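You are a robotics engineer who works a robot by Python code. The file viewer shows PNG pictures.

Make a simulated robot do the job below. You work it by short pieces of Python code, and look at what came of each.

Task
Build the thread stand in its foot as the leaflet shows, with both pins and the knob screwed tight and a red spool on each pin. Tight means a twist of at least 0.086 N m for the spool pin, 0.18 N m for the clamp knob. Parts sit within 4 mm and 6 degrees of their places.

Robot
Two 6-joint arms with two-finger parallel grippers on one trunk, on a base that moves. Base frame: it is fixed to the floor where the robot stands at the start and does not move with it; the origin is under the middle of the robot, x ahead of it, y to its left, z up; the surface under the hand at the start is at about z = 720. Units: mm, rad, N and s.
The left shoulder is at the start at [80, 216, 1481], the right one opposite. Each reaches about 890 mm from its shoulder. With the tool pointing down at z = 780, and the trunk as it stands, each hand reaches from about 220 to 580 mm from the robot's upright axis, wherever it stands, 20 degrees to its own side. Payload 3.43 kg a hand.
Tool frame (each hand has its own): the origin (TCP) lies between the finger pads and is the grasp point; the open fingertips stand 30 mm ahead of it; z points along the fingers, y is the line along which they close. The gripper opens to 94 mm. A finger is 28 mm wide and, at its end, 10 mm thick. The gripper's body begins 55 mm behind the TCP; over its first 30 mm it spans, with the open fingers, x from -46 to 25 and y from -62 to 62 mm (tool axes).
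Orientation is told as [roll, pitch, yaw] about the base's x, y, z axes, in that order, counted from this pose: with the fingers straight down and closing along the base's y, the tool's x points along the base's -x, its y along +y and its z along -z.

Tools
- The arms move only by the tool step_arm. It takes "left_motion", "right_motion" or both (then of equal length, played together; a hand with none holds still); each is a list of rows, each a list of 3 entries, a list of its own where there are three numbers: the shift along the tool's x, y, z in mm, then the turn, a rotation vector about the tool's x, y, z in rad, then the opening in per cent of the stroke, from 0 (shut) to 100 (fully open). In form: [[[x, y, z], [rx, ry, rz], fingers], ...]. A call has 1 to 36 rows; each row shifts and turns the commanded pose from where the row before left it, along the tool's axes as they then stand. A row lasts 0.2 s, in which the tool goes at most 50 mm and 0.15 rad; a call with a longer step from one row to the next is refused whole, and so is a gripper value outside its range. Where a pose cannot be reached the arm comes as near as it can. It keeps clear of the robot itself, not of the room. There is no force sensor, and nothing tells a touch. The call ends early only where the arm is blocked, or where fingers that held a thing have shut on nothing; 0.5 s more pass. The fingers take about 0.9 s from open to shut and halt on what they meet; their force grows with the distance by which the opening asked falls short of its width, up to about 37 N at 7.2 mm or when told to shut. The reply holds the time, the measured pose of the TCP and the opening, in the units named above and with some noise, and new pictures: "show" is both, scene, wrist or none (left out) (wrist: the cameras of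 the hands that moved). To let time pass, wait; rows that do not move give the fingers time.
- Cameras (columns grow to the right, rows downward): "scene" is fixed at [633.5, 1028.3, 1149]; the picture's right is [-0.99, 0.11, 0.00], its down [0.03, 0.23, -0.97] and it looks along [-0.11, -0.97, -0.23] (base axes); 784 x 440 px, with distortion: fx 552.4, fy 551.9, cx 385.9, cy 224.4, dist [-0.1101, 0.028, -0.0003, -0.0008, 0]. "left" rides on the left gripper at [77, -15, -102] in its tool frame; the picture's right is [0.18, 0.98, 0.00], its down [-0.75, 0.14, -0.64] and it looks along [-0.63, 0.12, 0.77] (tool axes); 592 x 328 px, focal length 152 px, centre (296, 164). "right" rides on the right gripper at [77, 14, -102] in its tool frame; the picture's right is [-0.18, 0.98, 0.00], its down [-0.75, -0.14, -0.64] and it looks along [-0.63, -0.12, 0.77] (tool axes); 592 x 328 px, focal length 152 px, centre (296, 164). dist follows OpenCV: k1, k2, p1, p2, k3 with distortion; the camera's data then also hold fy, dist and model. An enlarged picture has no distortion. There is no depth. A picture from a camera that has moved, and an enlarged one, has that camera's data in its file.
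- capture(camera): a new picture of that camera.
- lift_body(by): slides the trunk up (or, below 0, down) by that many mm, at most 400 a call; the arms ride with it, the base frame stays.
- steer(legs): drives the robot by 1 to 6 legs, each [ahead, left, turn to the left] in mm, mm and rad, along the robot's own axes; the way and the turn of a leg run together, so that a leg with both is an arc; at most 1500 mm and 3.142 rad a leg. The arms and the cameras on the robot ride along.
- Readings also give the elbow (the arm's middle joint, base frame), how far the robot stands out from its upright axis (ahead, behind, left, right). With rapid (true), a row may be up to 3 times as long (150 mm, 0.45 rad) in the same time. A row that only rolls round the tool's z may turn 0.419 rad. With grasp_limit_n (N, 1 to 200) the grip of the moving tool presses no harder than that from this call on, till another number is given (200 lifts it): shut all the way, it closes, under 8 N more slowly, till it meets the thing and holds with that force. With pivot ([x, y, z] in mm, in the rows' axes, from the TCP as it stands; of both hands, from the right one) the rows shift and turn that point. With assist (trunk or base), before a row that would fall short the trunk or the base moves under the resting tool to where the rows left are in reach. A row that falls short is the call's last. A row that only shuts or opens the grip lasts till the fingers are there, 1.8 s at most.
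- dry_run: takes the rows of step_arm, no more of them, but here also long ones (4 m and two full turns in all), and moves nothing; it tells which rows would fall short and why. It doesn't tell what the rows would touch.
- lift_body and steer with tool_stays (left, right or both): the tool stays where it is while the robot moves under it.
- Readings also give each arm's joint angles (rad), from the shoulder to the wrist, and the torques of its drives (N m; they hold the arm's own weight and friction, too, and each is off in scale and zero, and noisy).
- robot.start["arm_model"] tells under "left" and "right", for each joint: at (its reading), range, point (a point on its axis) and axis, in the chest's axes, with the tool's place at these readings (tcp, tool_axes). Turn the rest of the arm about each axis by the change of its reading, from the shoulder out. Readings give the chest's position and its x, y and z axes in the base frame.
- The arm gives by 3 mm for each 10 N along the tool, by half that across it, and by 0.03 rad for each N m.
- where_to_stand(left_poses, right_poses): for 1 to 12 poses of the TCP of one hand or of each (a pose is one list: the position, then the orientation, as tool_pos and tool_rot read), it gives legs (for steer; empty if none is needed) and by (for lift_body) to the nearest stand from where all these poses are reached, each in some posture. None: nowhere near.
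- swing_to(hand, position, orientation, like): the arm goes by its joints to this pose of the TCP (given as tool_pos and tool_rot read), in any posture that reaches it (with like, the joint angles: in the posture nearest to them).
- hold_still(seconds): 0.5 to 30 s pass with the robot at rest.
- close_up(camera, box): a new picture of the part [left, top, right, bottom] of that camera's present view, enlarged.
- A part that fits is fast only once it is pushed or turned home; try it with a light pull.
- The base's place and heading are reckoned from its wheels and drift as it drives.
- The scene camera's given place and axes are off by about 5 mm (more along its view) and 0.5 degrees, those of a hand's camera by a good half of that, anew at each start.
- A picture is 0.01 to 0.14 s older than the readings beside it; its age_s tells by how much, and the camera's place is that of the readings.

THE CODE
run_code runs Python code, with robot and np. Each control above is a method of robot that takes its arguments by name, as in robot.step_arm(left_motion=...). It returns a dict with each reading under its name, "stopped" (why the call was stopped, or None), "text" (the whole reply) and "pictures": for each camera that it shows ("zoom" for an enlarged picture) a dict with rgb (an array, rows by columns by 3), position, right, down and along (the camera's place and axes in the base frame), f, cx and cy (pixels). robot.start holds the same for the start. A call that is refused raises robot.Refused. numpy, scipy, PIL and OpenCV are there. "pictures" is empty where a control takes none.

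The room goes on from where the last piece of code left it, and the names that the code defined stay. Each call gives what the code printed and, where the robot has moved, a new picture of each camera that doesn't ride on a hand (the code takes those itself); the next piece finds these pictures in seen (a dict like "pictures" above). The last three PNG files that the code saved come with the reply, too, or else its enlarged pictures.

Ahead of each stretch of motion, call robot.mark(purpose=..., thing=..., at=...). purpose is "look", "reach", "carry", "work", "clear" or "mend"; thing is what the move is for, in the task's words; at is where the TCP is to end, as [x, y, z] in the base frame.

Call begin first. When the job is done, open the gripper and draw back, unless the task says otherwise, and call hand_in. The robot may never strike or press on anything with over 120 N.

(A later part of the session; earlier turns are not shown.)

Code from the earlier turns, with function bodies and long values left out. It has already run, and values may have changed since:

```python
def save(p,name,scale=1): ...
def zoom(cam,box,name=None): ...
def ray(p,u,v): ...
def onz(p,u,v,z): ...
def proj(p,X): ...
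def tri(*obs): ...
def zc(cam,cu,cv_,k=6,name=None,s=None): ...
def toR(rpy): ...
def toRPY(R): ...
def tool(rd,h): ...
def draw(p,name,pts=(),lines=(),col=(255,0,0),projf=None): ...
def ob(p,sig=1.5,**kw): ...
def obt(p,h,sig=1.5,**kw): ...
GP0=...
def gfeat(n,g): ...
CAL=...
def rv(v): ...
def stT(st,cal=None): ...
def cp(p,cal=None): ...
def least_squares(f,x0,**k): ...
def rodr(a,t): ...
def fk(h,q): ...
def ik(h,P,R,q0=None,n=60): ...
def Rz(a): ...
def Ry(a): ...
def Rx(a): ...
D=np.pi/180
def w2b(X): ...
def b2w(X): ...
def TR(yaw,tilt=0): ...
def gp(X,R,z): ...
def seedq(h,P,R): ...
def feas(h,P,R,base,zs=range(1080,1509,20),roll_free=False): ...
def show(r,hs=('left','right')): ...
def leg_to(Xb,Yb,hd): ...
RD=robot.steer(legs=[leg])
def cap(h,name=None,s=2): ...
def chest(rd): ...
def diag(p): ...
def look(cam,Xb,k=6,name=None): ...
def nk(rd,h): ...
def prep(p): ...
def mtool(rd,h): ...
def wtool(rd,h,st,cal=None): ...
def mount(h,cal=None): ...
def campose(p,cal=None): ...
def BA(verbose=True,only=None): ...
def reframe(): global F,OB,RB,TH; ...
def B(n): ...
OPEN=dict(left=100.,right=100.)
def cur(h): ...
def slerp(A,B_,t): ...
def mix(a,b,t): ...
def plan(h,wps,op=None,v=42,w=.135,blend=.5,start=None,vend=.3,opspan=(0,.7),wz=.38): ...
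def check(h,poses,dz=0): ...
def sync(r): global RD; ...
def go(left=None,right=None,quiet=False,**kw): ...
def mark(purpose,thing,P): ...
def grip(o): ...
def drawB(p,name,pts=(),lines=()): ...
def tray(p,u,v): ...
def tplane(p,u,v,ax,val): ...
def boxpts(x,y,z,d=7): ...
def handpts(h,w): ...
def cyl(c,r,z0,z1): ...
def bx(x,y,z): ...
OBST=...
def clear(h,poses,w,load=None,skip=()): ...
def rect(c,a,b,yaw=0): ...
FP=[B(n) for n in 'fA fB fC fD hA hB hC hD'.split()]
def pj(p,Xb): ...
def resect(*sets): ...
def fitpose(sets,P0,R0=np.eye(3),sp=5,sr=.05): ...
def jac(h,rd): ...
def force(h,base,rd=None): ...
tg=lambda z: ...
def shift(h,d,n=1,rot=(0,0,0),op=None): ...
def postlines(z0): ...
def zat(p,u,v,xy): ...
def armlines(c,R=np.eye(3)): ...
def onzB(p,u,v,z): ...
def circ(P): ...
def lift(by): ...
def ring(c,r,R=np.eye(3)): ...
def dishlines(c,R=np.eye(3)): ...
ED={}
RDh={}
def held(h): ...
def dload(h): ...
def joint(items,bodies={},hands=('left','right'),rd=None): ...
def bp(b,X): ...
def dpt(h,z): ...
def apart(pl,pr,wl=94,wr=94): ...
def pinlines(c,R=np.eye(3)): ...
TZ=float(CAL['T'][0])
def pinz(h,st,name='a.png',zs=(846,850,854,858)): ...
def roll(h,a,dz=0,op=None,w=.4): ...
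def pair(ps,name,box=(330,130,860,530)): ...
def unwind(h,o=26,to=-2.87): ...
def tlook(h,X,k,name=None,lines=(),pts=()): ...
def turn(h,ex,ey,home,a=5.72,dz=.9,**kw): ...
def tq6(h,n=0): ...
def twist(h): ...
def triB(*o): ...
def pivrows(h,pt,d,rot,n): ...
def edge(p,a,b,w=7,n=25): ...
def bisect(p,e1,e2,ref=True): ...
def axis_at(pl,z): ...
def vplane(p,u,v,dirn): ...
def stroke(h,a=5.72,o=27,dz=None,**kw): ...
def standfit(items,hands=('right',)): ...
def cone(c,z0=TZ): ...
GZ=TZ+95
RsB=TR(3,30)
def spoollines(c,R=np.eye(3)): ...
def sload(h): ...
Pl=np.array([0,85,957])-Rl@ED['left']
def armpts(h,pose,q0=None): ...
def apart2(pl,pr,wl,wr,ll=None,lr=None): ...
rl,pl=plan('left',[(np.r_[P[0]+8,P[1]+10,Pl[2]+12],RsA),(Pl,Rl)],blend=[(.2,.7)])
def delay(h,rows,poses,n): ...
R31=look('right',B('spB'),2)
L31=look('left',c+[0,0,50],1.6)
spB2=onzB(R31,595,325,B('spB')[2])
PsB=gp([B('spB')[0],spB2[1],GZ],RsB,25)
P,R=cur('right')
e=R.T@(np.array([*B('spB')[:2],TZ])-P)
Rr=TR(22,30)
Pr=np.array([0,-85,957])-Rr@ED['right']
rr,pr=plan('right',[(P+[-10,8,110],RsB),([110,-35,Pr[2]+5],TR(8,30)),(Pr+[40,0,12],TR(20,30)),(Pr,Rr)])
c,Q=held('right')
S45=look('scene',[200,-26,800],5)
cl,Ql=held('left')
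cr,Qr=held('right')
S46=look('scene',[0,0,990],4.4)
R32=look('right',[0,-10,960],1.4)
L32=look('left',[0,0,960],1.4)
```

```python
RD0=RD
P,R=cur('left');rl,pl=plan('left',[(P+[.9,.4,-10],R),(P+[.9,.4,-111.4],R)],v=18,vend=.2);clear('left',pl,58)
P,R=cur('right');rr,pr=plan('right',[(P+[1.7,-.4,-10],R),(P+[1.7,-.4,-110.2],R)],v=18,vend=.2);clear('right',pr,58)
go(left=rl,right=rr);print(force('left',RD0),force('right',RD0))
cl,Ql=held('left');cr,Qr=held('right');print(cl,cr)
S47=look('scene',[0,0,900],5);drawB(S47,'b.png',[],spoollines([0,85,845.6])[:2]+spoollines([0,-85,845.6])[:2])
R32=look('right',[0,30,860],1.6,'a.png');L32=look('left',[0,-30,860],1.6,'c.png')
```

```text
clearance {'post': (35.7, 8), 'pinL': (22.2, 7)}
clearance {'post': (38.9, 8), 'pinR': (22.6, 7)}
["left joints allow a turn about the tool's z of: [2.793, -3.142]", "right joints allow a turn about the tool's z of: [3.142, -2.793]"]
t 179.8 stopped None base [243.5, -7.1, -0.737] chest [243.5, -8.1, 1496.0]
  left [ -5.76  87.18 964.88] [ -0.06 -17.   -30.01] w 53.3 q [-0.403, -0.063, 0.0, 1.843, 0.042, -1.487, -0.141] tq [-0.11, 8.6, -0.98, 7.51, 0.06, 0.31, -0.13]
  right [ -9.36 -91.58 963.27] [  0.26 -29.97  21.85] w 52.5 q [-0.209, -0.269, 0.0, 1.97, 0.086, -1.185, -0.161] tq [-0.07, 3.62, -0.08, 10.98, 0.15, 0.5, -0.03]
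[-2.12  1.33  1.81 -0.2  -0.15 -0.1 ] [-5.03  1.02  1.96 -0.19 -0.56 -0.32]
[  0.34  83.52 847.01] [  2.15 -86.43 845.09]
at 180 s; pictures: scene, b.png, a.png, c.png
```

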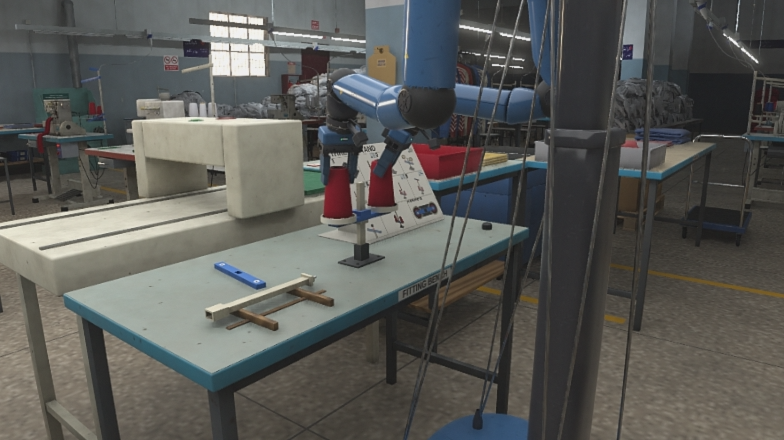

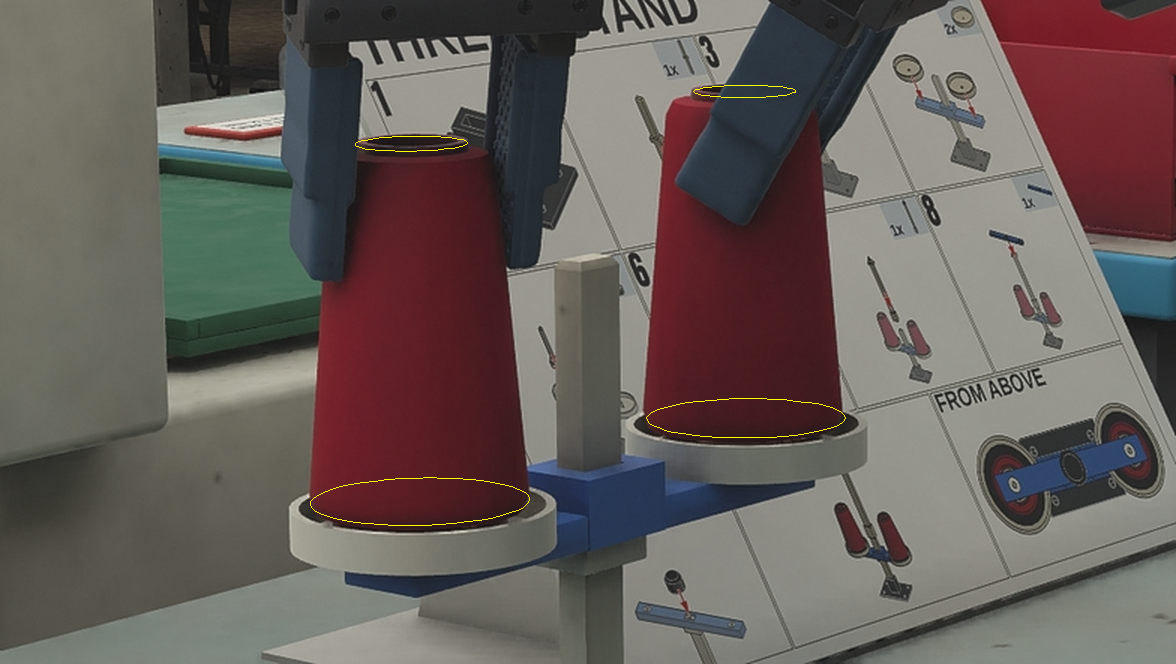

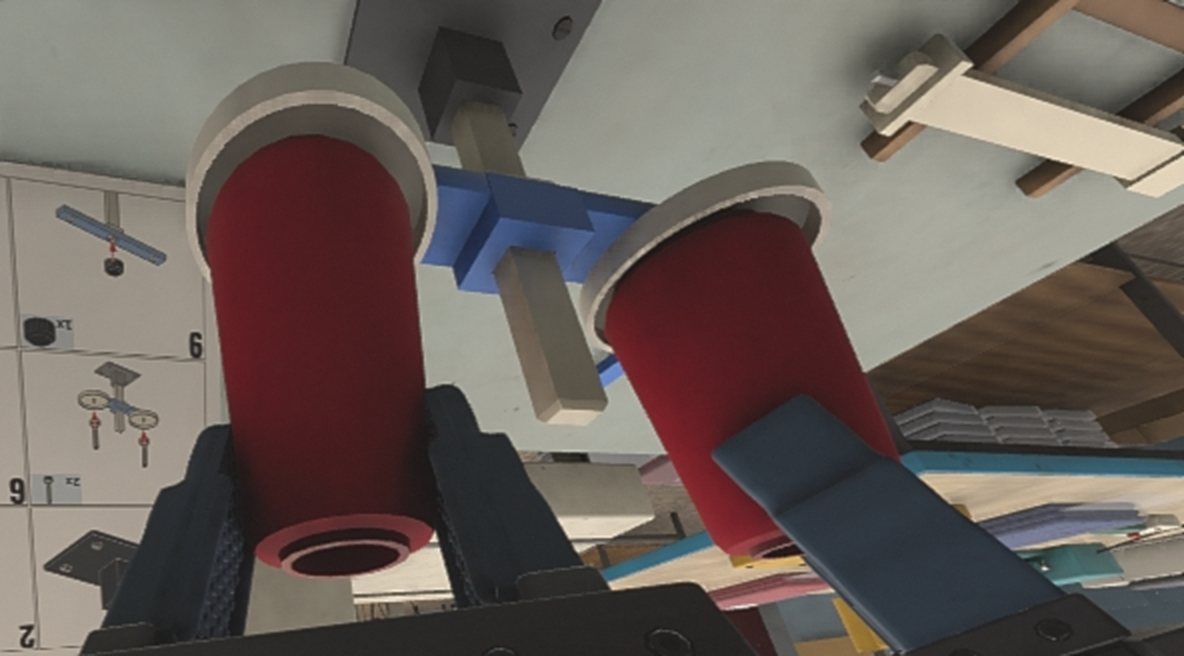

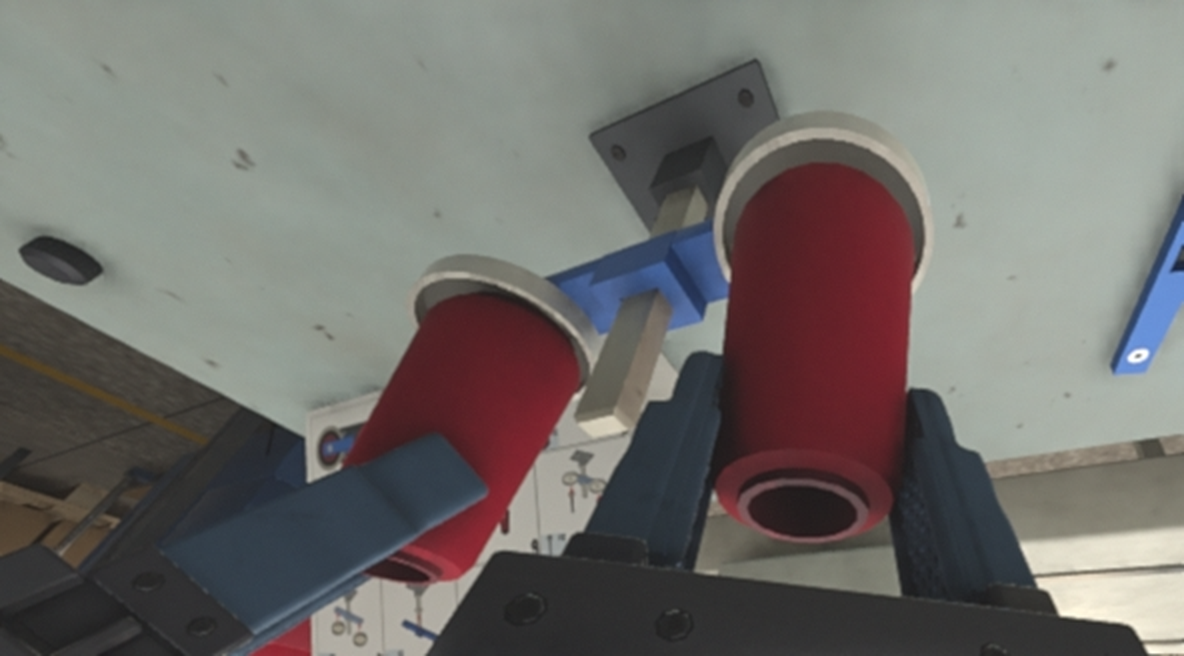

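```python
mark('clear','the red spools',cur('left')[0]+[-20,15,60])
go(left=grip(76),right=grip(76),quiet=True)
OBST['spL']=cone([0,85],845.6);OBST['spR']=cone([0,-85],845.6)
uc=np.mean([B(n) for n in('uc1','uc2','uc3','uc4')],0);us=np.mean([B(n) for n in('us1','us2')],0);print(uc,us,B('us3'),B('us4'))
uyaw=np.arctan2(us[1]-uc[1],us[0]-uc[0])/D-180;Rg=TR(uyaw,-45);uz=uc[2]-11.75
Pg=np.array([np.interp(360,[uc[1],us[1]],[uc[0],us[0]]),345,uz+19.1]);Ppre=Pg+[0,-15,40]
P,R=cur('left');rl,pl=plan('left',[(P+[-30,25,55],R),([-70,260,1000],slerp(R,Rg,.35)),(Ppre+[0,0,70],slerp(R,Rg,.85)),(Ppre,Rg)],op=50,opspan=(.3,.8));check('left',pl);clear('left',pl,72);clear('left',[(Ppre,Rg),(Pg,Rg)],47)
P,R=cur('right');rr,pr=plan('right',[(P+[-55,-22,35],R),([-85,-190,960],TR(10,30))],op=55,v=25,opspan=(.6,1));check('right',pr);clear('right',pr,72)
apart2(pl+[(Pg,Rg)],pr,72,72)
```

```text
["left joints allow a turn about the tool's z of: [2.793, -3.142]", "right joints allow a turn about the tool's z of: [3.142, -2.793]"]
[-39.82 233.91 753.85] [-39.54 489.62 751.2 ] [-52.86 453.77 751.16] [-26.3  453.4  751.12]
left 15 rows; margins [1.47 0.99 0.47 2.06 0.18 1.81] err 0.0 q end [-0.19  0.11  0.92 -0.81 -1.31 -1.07]
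clearance {'table': (49.8, 14), 'upper': (24.5, 14), 'post': (33.8, 0), 'guide': (63.0, 14), 'pinL': (29.6, 0), 'spL': (7.2, 1)}
clearance {'table': (9.8, 0), 'upper': (6.8, 0), 'guide': (53.7, 0), 'dishL': (53.1, 0), 'pinL': (51.3, 0), 'spL': (28.5, 0)}
right 8 rows; margins [1.66 0.63 0.39 2.71 0.78 2.7 ] err 0.1 q end [ 0.12 -0.52  2.13  0.15 -1.1  -0.31]
clearance {'post': (35.4, 0), 'pinR': (28.4, 0), 'spR': (4.9, 0)}
apart [72, 81, 102, 146, 204, 261, 303, 320, 318, 319, 316, 306, 296, 284, 276, 273, 293] forearms {'spL': 43, 'dishL': 56}
at 181 s; pictures: scene
```

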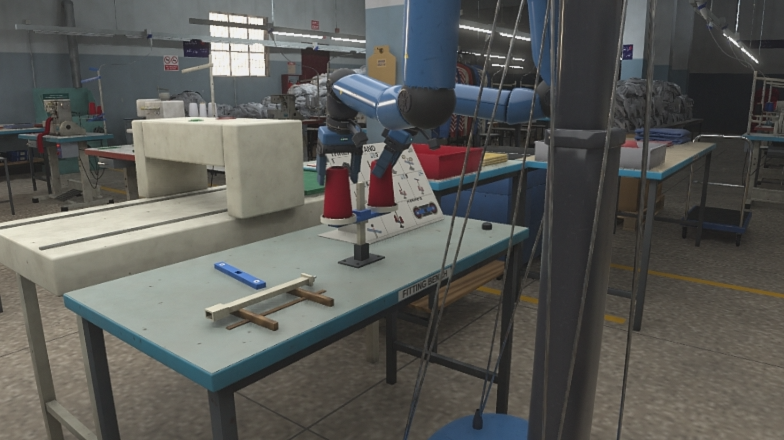

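```python
Pg[1]=349;Ppre=Pg+[0,-8,40]
P,R=cur('left');rl,pl=plan('left',[(P+[-35,22,55],R),([-70,265,1000],slerp(R,Rg,.35)),(Ppre+[0,0,70],slerp(R,Rg,.85)),(Ppre,Rg)],op=50,opspan=(.3,.8));clear('left',pl[3:],72)
mark('reach','upper post',Pg)
go(left=rl,right=rr)
UP=[B(n) for n in 'us1 us2 us3 us4 uc1 uc2 uc3 uc4'.split()]
L33=look('left',[-40,420,745],2.2);drawB(L33,'a.png',UP)
S48=look('scene',[-40,300,820],2.6);drawB(S48,'b.png',UP,spoollines([0,85,845.6])[:2])
R33=look('right',[0,0,900],1.8);drawB(R33,'c.png',FP,postlines(727)[2:]+spoollines([0,85,845.6])[:1]+spoollines([0,-85,845.6])[:1])
```

```text
clearance {'table': (49.8, 11), 'upper': (24.5, 11), 'guide': (69.1, 11), 'pinL': (57.3, 11), 'spL': (35.6, 11)}
["left joints allow a turn about the tool's z of: [1.92, -4.014]", "right joints allow a turn about the tool's z of: [3.316, -2.618]"]
t 184.0 stopped None base [243.5, -7.1, -0.737] chest [243.5, -8.3, 1495.9]
  left [-40.09 341.22 803.22] [  0.46  45.35 -89.66] w 46.8 q [-0.162, 0.099, 0.0, 0.946, -0.822, -1.295, -1.091] tq [0.27, 8.21, -0.8, 5.93, -0.79, -0.47, -0.17]
  right [ -84.09 -190.07  960.03] [ -0.02 -30.15  10.16] w 51.7 q [0.131, -0.518, 0.0, 2.128, 0.159, -1.107, -0.321] tq [0.35, 0.06, 0.0, 10.24, 0.16, 0.45, -0.08]
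at 184 s; pictures: scene, a.png, b.png, c.png
```

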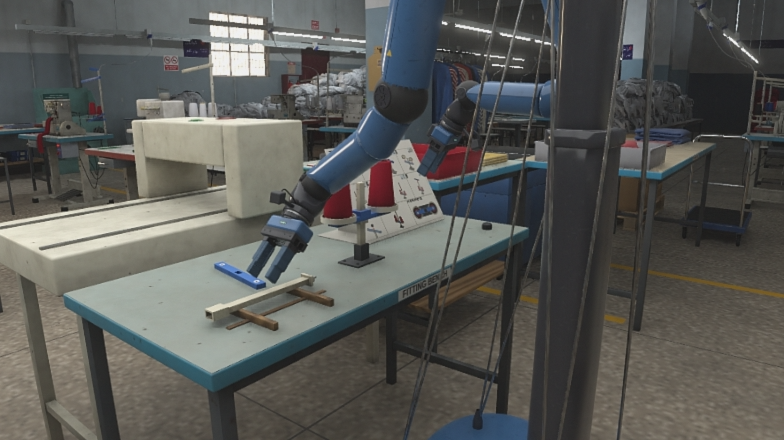

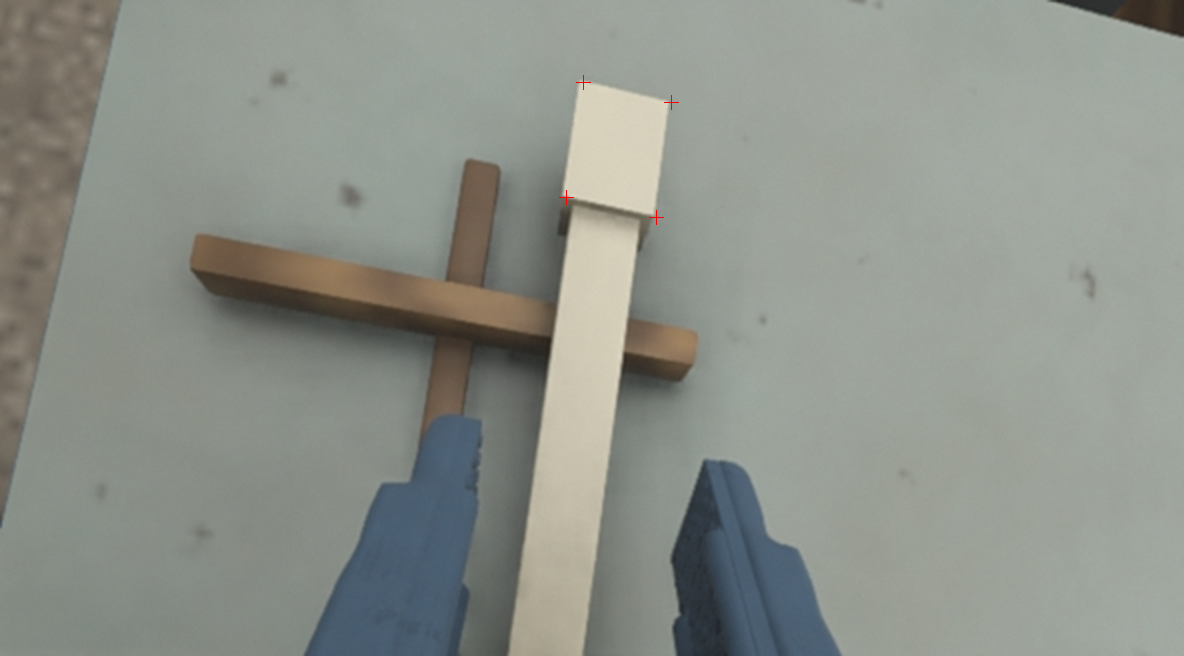

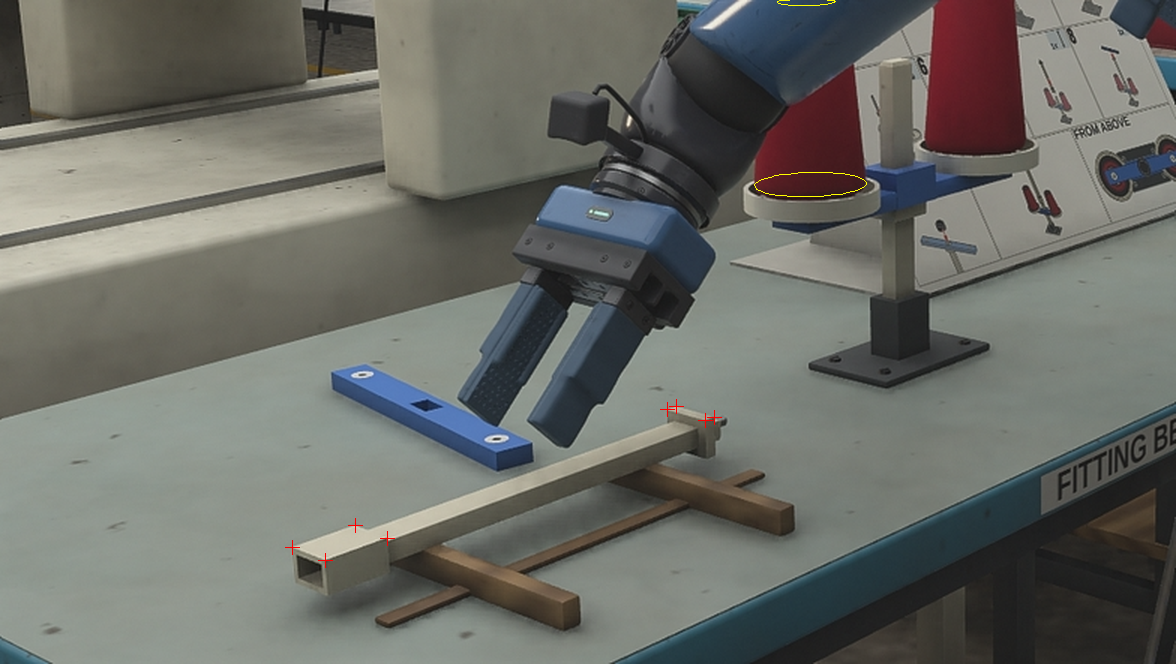

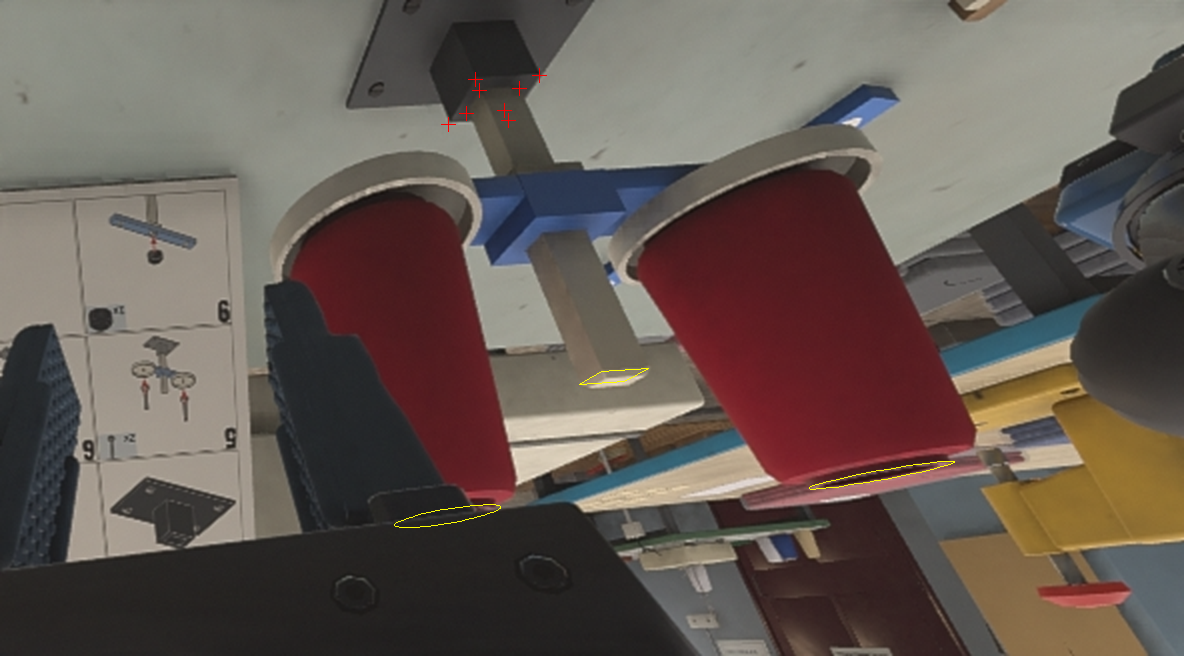

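```python
GF=lambda n:gfeat(n,dict(zip(GP0,CAL['g'])))
joint([(L33,None,'us1',580,81),(L33,None,'us2',669,102),(L33,None,'us3',562,197),(L33,None,'us4',654,217),(S48,'left',GF('so_p'),529,241,1),(S48,'left',GF('si_p'),550,246,1),(S48,'left',GF('si_m'),604,258,1),(S48,'left',GF('so_m'),627,263,1)],hands=('left',))
rl,pl=plan('left',[(Pg,Rg)],v=22)
go(left=rl+grip(0),grasp_limit_n=200);print(Pg)
L34=look('left',[-40,420,745],2.0);drawB(L34,'a.png',UP)
S49=look('scene',[-40,340,770],3.6);drawB(S49,'b.png',UP)
```

```text
res [ 0.   0.6 -0.4 -0.   0.8 -0.5 -0.3  0.  -0.6 -0.2  0.  -0.2  0.3  0.3  0.4  0.6]
left [ 0.51 -0.7   0.29 -0.29  1.05 -0.46]
["left joints allow a turn about the tool's z of: [2.094, -3.84]"]
t 186.1 stopped None base [243.5, -7.1, -0.737] chest [243.5, -8.0, 1495.9]
  left [-40.16 350.16 759.66] [ -0.04  44.97 -89.87] w 19.2 q [-0.136, 0.262, 0.0, 0.524, -0.902, -1.112, -0.901] tq [-0.47, 9.75, -0.94, 4.69, -0.48, -0.49, -0.21]
[-39.68 349.   761.2 ]
at 186 s; pictures: scene, a.png, b.png
```

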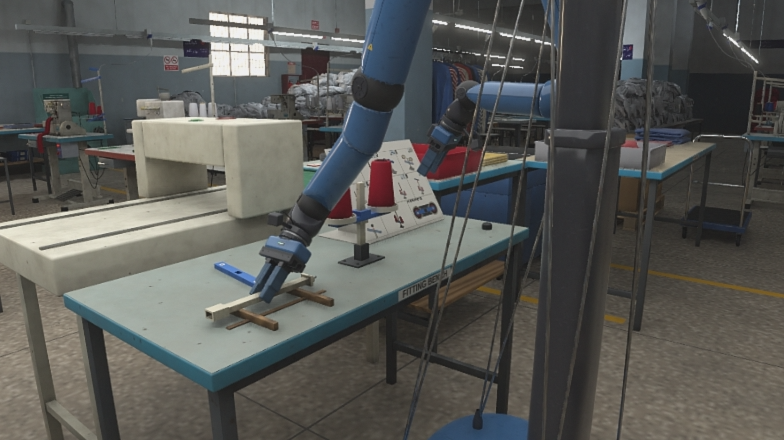

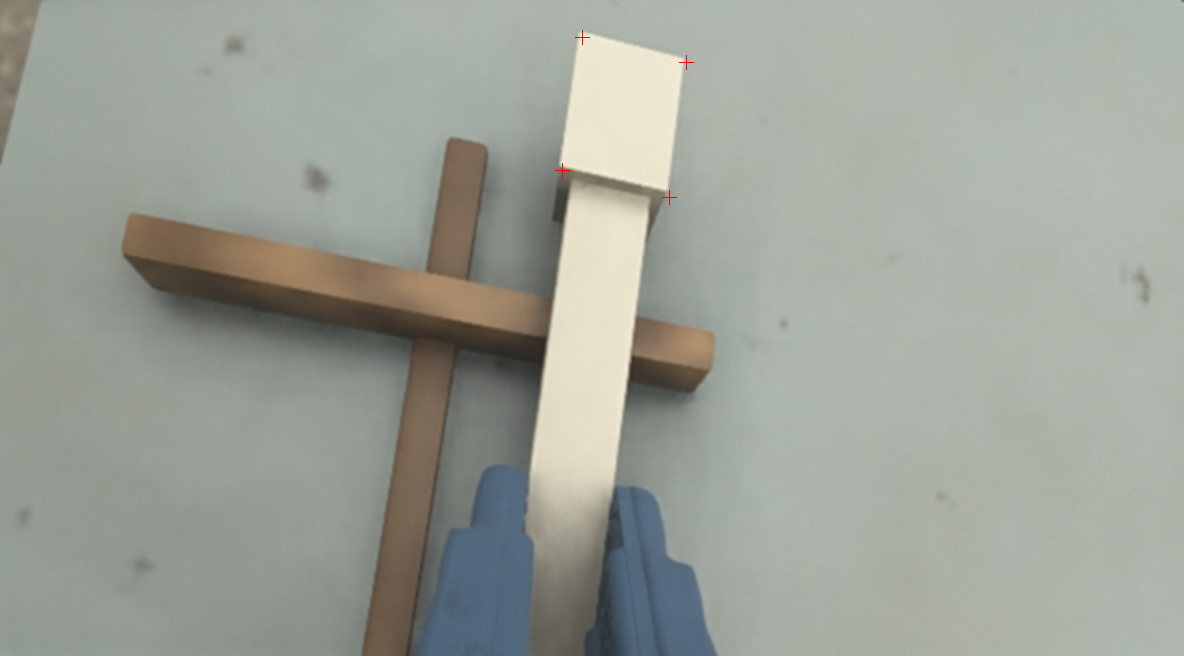

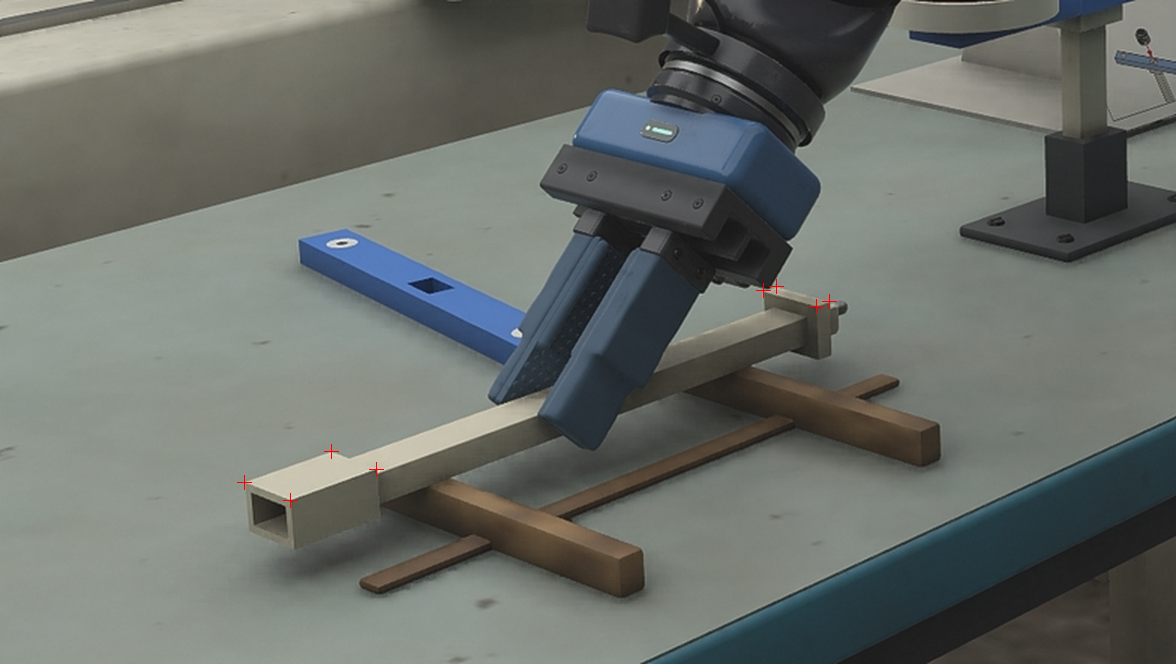

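```python
import inspect
print(cur('left')); print(cur('right'))
```

```text
(array([-40.16, 350.16, 759.66]), array([[-0.  ,  1.  , -0.  ],
       [ 0.71,  0.  ,  0.71],
       [ 0.71, -0.  , -0.71]]))
(array([ -84.2 , -190.04,  960.09]), array([[-0.85, -0.18,  0.49],
       [-0.15,  0.98,  0.09],
       [-0.5 , -0.  , -0.86]]))
at 186 s; pictures: none, as the robot has not moved
```

```python
pl0=cap('left','l.png'); pr0=cap('right','r.png')
ps0=look('scene',[0,100,880],2.5,'s.png')
```

```text
at 186 s; pictures: l.png, r.png, s.png
```

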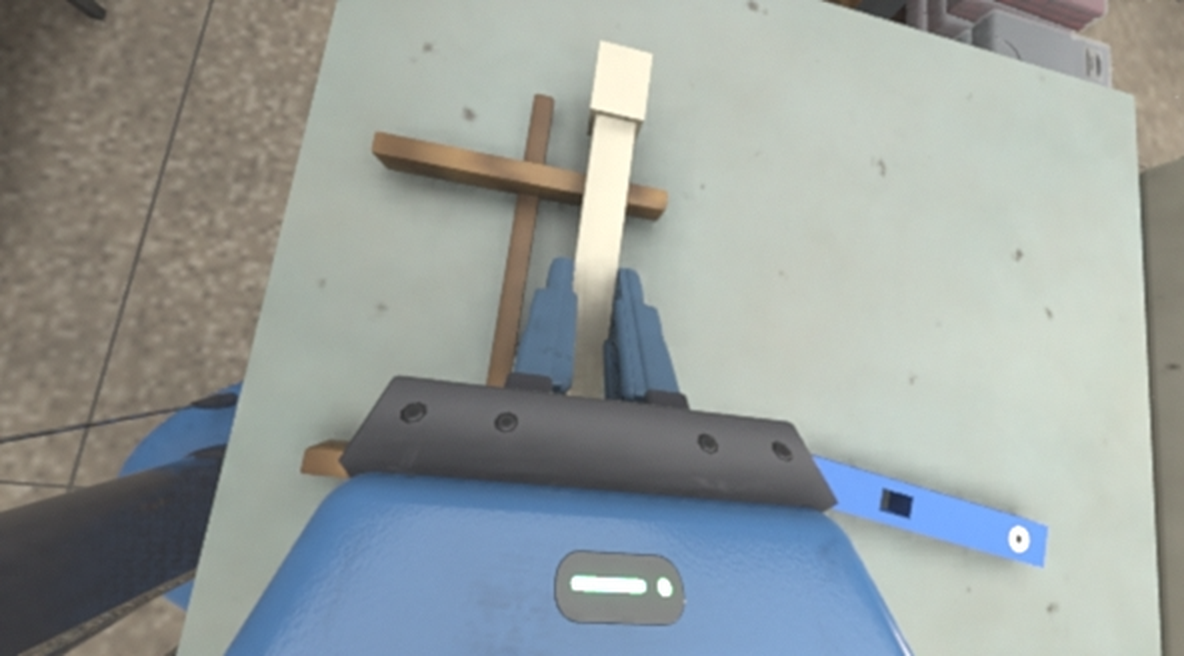

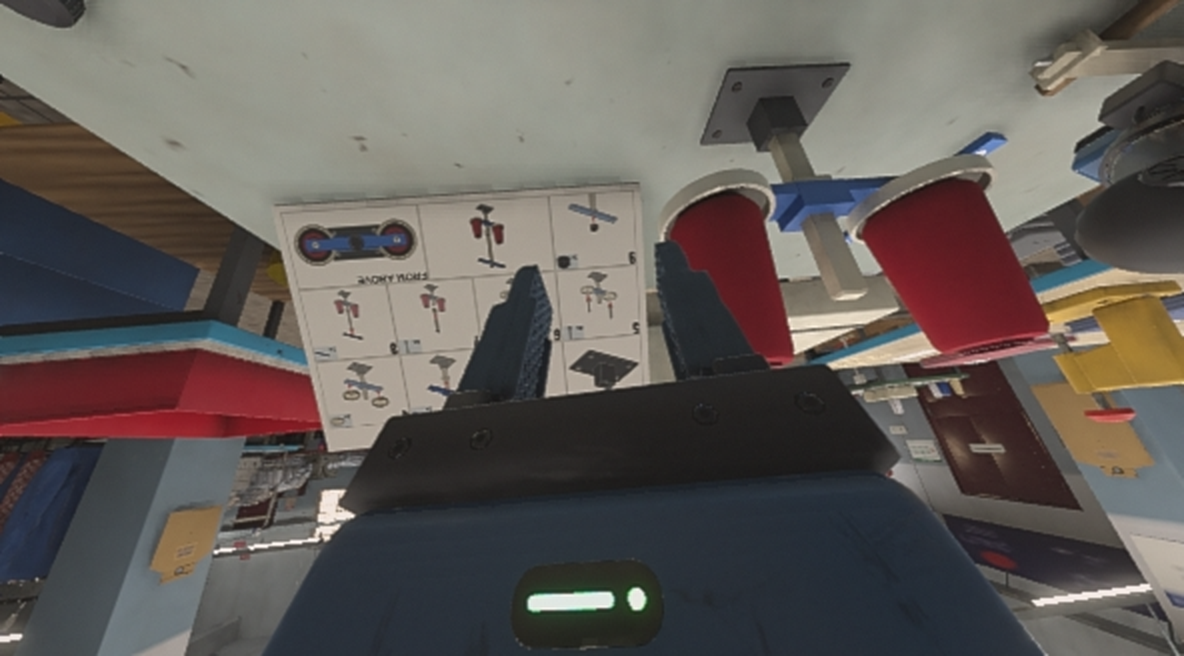

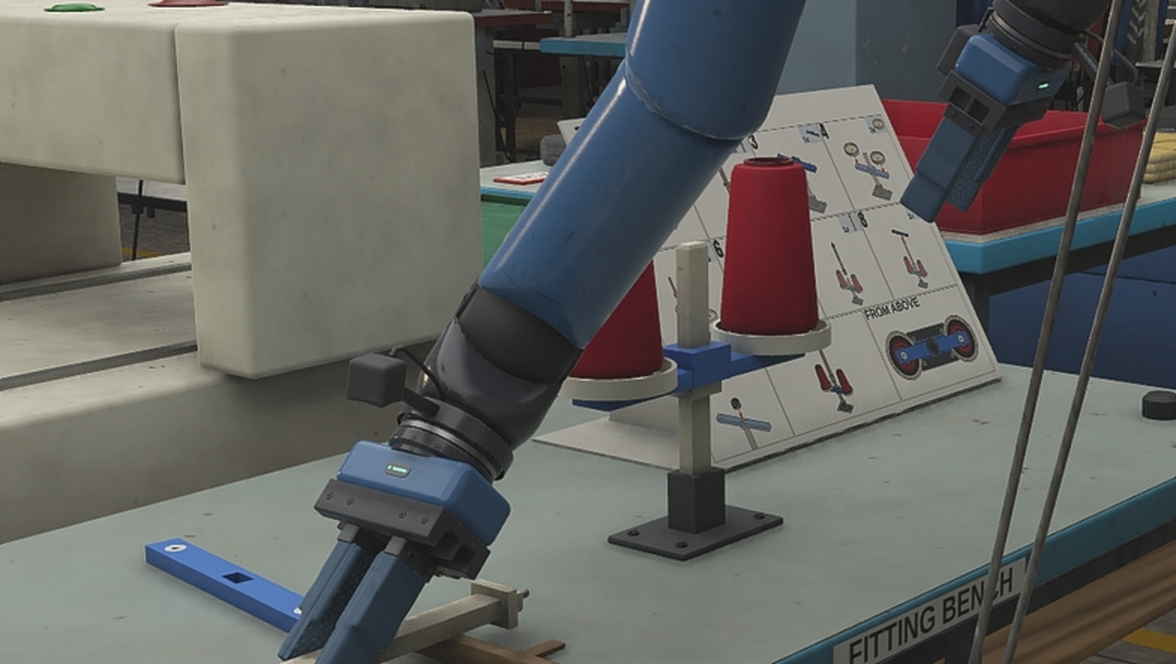

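```python
P,R=cur('left')
Eend=R.T@(np.array([P[0],489.6,742.1])-P); Udir=R.T@np.array([0,-1.,0]); print(Eend,Udir)
LOADU=(np.vstack([boxpts((P[0]-13.2,P[0]+13.2),(453,489.6),(733,751)),boxpts((P[0]-10,P[0]+10),(206,453),(736,748),14),boxpts((P[0]-16,P[0]+16),(230,237),(730,754))])-P)@R
up_ob=OBST.pop('upper',None)
Rf=TR(0,45); Pf=np.array([0,0,926.3+9])-Rf@Eend; print(Pf)
wps=[(P+[-6,14,70],R),(np.array([-95,270,1010.]),slerp(R,Rf,.55)),(Pf+[-45,10,85],Rf),(Pf,Rf)]
rows,poses=plan('left',wps,blend=[(.5,.3),(.5,.5),(.35,.6),(.5,.5)])
check('left',poses); clear('left',poses,19,LOADU); apart2(poses,[cur('right')],19,52,LOADU)
for p,r in poses: print(p.round(0),(p+r@Eend).round(0),(p+r@(Eend+284*Udir)).round(0))
print(robot.dry_run(left_motion=rows)['text'])
```

```text
[ 86.25   0.4  110.96] [-0.71 -0.   -0.71]
[ -17.47   -0.4  1074.75]
left 21 rows; margins [0.93 0.79 0.16 1.96 0.33 1.79] err 0.2 q end [-0.89 -0.08  2.04 -0.58 -1.42  0.79]
clearance {'table': (13.5, 0), 'post': (8.8, 20), 'guide': (63.1, 0), 'dishL': (60.4, 0), 'pinR': (66.8, 20), 'pinL': (61.0, 17), 'spL': (34.4, 17), 'spR': (43.0, 20)}
apart [308, 309, 312, 311, 311, 314, 315, 313, 311, 311, 306, 303, 296, 279, 254, 230, 207, 178, 144, 123, 115, 112] forearms {'spL': 59}
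[-40. 350. 760.] [-40. 490. 742.] [-40. 206. 742.]
[-42. 353. 775.] [-42. 493. 758.] [-42. 209. 758.]
[-44. 358. 805.] [-45. 498. 787.] [-44. 214. 788.]
[-51. 353. 842.] [-58. 491. 815.] [-40. 208. 835.]
[-57. 344. 868.] [-72. 478. 829.] [-35. 200. 872.]
[-62. 333. 889.] [-84. 463. 839.] [-31. 192. 906.]
[-68. 323. 909.] [-95. 446. 848.] [-28. 186. 939.]
[-73. 312. 929.] [-105.  428.  857.] [-26. 181. 973.]
[-78. 299. 950.] [-112.  407.  867.] [ -25.  176. 1007.]
[-81. 283. 970.] [-116.  382.  877.] [ -24.  169. 1040.]
[-84. 265. 990.] [-119.  354.  887.] [ -24.  161. 1073.]
[ -85.  244. 1011.] [-118.  323.  899.] [ -25.  151. 1105.]
[ -85.  220. 1031.] [-115.  287.  912.] [ -26.  139. 1137.]
[ -84.  192. 1052.] [-109.  248.  925.] [ -27.  124. 1167.]
[ -81.  161. 1072.] [-101.  206.  941.] [ -29.  105. 1196.]
[ -77.  126. 1093.] [-89. 160. 957.] [ -31.   84. 1224.]
[ -73.   92. 1112.] [-77. 115. 974.] [ -33.   62. 1250.]
[ -66.   55. 1129.] [-61.  68. 989.] [ -35.   39. 1270.]
[ -53.   19. 1132.] [-39.  22. 992.] [ -32.   14. 1276.]
[ -34.    3. 1107.] [-17.   4. 967.] [ -17.    3. 1251.]
[ -23.    1. 1085.] [ -6.   1. 946.] [  -5.    0. 1230.]
[ -17.   -0. 1075.] [  0.  -0. 935.] [   0.   -1. 1219.]
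every row is in reach
at 186 s; pictures: scene
```

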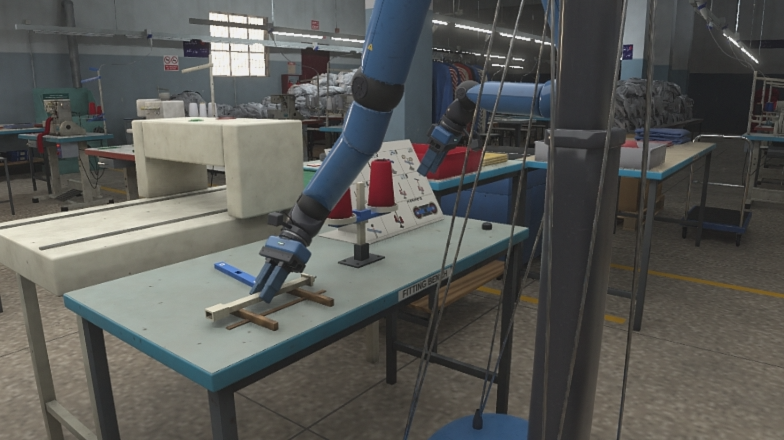

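```python
mark('carry','upper post',Pf)
r=go(left=rows)
P,R=cur('left'); print('end',P+R@Eend)
ps=look('scene',[0,0,935],6,'s.png')
pr=look('right',[0,0,928],4,'r.png')
pl=look('left',[0,0,935],4,'l.png')
```

```text
["left joints allow a turn about the tool's z of: [3.665, -2.094]"]
t 190.8 stopped None base [243.5, -7.1, -0.737] chest [243.4, -8.5, 1495.9]
  left [ -16.64   -1.79 1073.15] [  0.1  -44.72  -0.23] w 19.1 q [-0.894, -0.075, 0.0, 2.042, -0.574, -1.426, 0.789] tq [-0.05, 7.7, -0.49, 8.28, -0.81, 0.82, -0.08]
end [  0.15  -1.26 933.61]
at 191 s; pictures: scene, s.png, r.png, l.png
```

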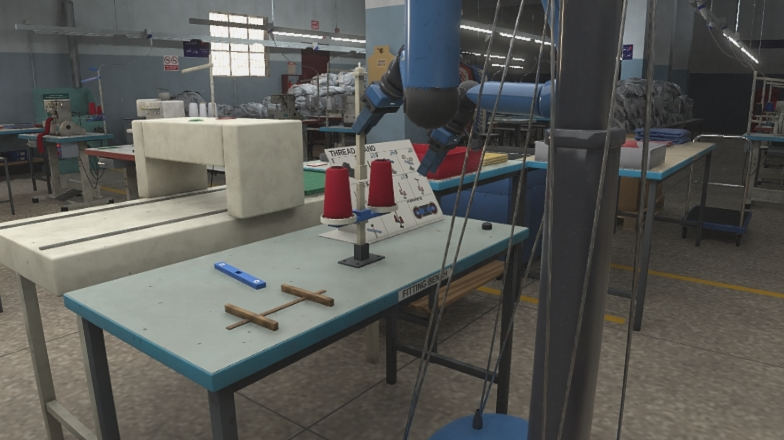

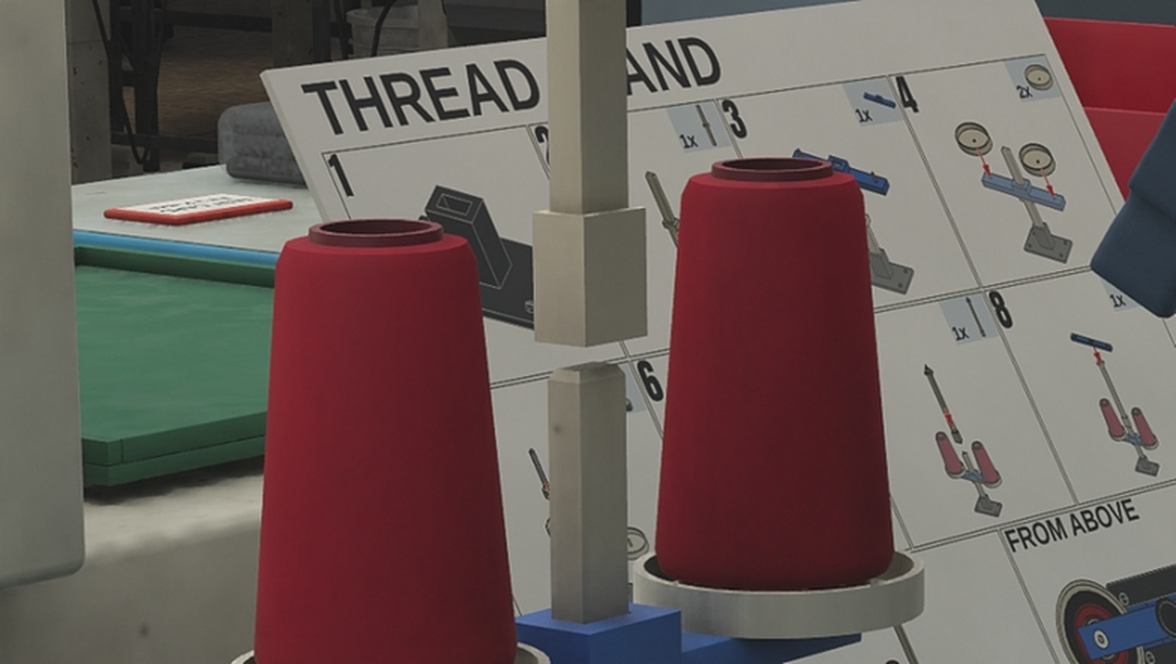

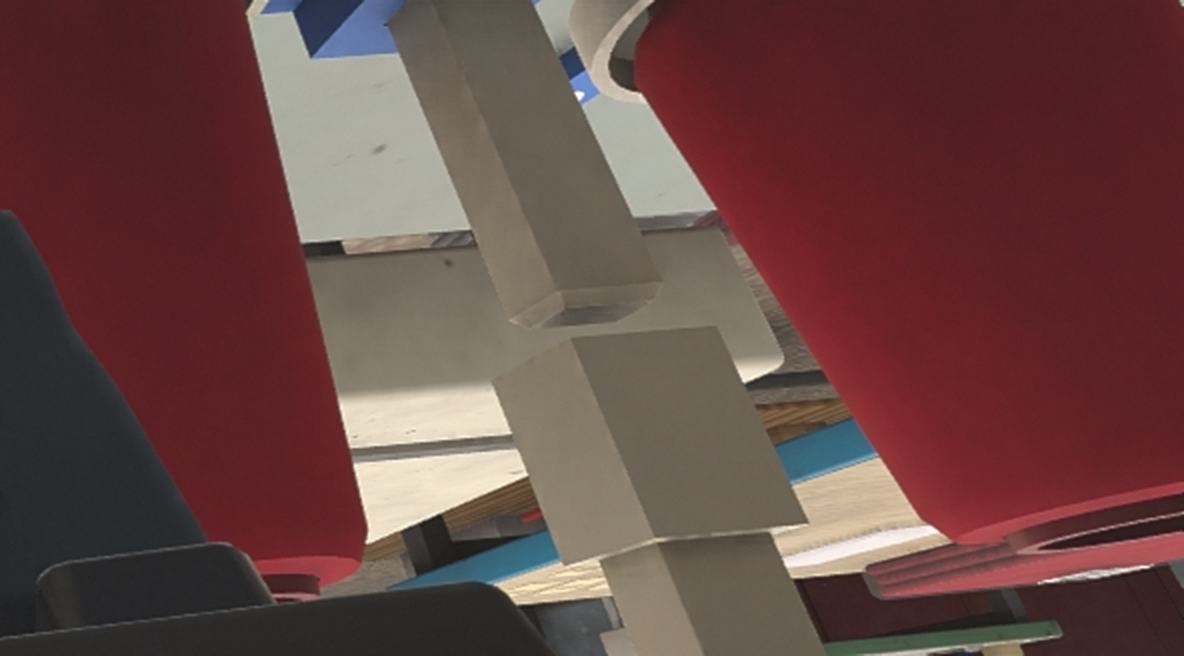

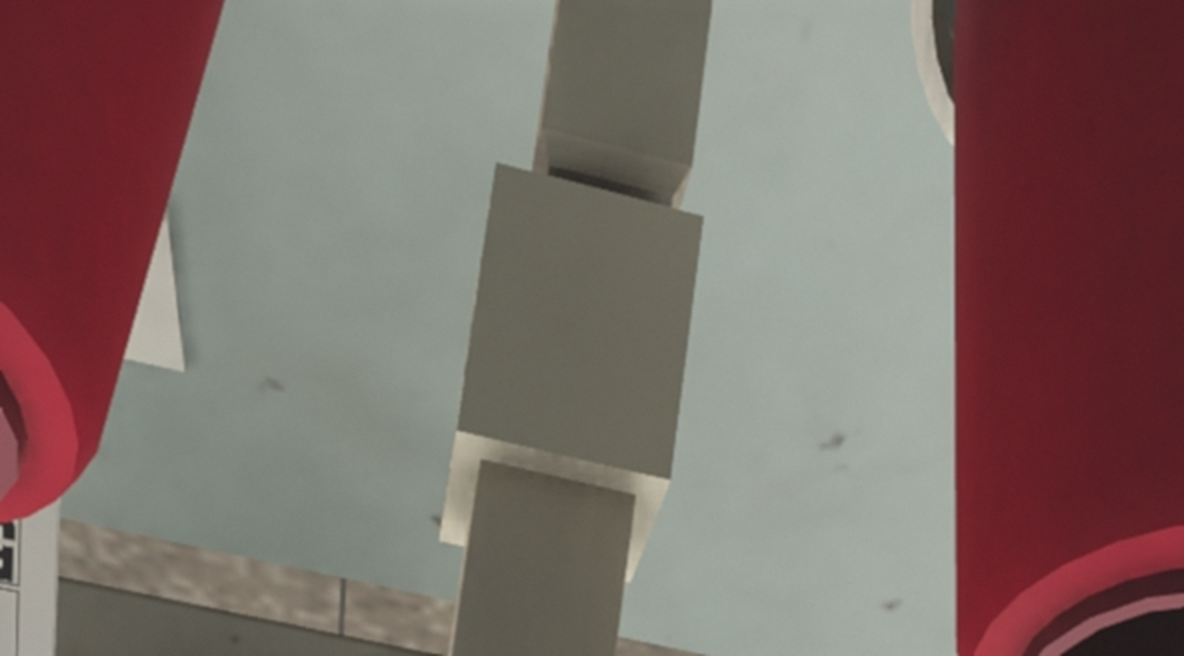

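```python
a,b=5.75,9.75;A,Bq=9.1,13.2;zr=196.7
it=[(ps,'post',(a,b,zr),549,379),(ps,'post',(-a,b,zr),579.5,384),(ps,'post',(-a,-b,zr),625,374),
(ps,'post',[(a,b,100),(a,b,zr)],552,619),(ps,'post',[(-a,b,100),(-a,b,zr)],583,623),(ps,'post',[(-a,-b,100),(-a,-b,zr)],628,612),
(ps,'up',(A,Bq,0),535,341),(ps,'up',(-A,Bq,0),585,347),(ps,'up',(-A,-Bq,0),647,335),(ps,'up',(A,Bq,36),533,211),(ps,'up',(-A,Bq,36),583,215),(ps,'up',(-A,-Bq,36),645,207),
(ps,'up',[(a,b,40),(a,b,100)],547,5),(ps,'up',[(-a,-b,40),(-a,-b,100)],626,5),
(pr,'post',(a,-b,zr),510,321),(pr,'post',(-a,-b,zr),559,290),(pr,'post',(-a,b,zr),661,281),(pr,'post',[(a,-b,100),(a,-b,zr)],388,25),(pr,'post',[(-a,b,100),(-a,b,zr)],534,3),
(pr,'up',(A,-Bq,0),493,381),(pr,'up',(-A,-Bq,0),572,338),(pr,'up',(-A,Bq,0),717,326),(pr,'up',(A,-Bq,36),564,565),(pr,'up',(-A,-Bq,36),654,538),(pr,'up',(-A,Bq,36),808,523),
(pl,'post',(-a,-b,zr),541,128,2.5),(pl,'post',(-a,b,zr),692,164),(pl,'post',[(-a,b,100),(-a,b,zr)],711.5,2),
(pl,'up',(-A,-Bq,0),497,163),(pl,'up',(-A,Bq,0),703,216),(pl,'up',(-A,-Bq,36),457,431),(pl,'up',(-A,Bq,36),670,479),(pl,'up',(A,-Bq,36),440,541)]
joint(it,dict(post=([0,0,726.3],np.eye(3),.7,30),up=([0,0,933],np.eye(3),5,30)))
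print('post top',bp('post',(0,0,200)),bp('post',(0,0,207)),'socket',bp('up',(0,0,0)))
print(cur('left'))
```

```text
res [-0.6  0.4  0.2 -0.3 -0.2  0.2 -0.2 -0.5 -0.1 -0.  -0.1  0.1 -0.2 -0.5  0.3  0.   0.1  0.3  0.7  0.  -0.3 -0.4  0.2  0.4 -1.3 -0.5  0.4  1.   0.3  0.5 -1.
 -0.1 -1.1 -1.2 -0.2 -0.7  0.   1.1  0.7  0.1 -0.   0.3  0.9  0.7 -0.1 -0.5  0.3 -0.4 -0.2 -0.3  0.8 -0.2 -0.3  0.3 -0.   1.   0.3 -0.8]
left [ 0.47 -0.15  0.9   0.6   0.01 -0.62]
right [-0.35 -0.43  0.62 -1.05 -0.86 -0.03]
post [  0.09   0.35 726.3 ] [-0.1   0.11  0.4 ]
up [  0.16  -1.05 933.71] [0.36 0.23 0.14]
post top [  0.46   0.68 926.29] [  0.48   0.69 933.29] socket [  0.16  -1.05 933.71]
(array([ -16.2 ,   -1.57, 1074.04]), array([[-0.71,  0.  ,  0.7 ],
       [ 0.  ,  1.  , -0.  ],
       [-0.7 ,  0.  , -0.71]]))
at 191 s; pictures: none, as the robot has not moved
```

```python
RD0=RD; P0,R0=cur('left')
mark('work','upper post',P0+[0,1.3,-40])
rows=pivrows('left',Eend,[.25,1.6,-3],np.array([-.35,-.15,.15])*D,1)+shift('left',[0,0,-14],3)
r=go(left=rows); F=force('left',RD0); print(F, cur('left')[0]-P0)
if abs(F[2])<8:
    r=go(left=shift('left',[-.2,-.3,-20],3)); F=force('left',RD0); print(F, cur('left')[0]-P0)
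ps=look('scene',[0,0,935],6,'s.png')
pr=look('right',[0,0,915],4,'r.png')
```

```text
["left joints allow a turn about the tool's z of: [3.84, -2.094]"]
t 192.0 stopped None base [243.5, -7.1, -0.737] chest [243.6, -8.2, 1495.9]
  left [ -19.38    1.83 1057.3 ] [ -0.48 -44.98   0.27] w 19.1 q [-0.892, -0.099, 0.0, 2.011, -0.578, -1.372, 0.824] tq [-0.42, 7.62, -0.66, 8.24, -0.82, 0.85, -0.15]
[-0.68 -0.39 -0.01  0.08 -0.1  -0.02] [ -3.18   3.39 -16.75]
["left joints allow a turn about the tool's z of: [3.84, -2.094]"]
t 193.1 stopped None base [243.5, -7.1, -0.737] chest [243.6, -8.3, 1495.9]
  left [ -19.78    0.72 1037.6 ] [ -0.37 -45.     0.19] w 19.1 q [-0.895, -0.108, 0.0, 1.957, -0.588, -1.319, 0.862] tq [0.14, 8.29, -0.52, 8.71, -0.82, 0.82, -0.15]
[ 0.56  0.04  1.35  0.05  0.24 -0.05] [ -3.58   2.29 -36.45]
at 193 s; pictures: scene, s.png, r.png
```

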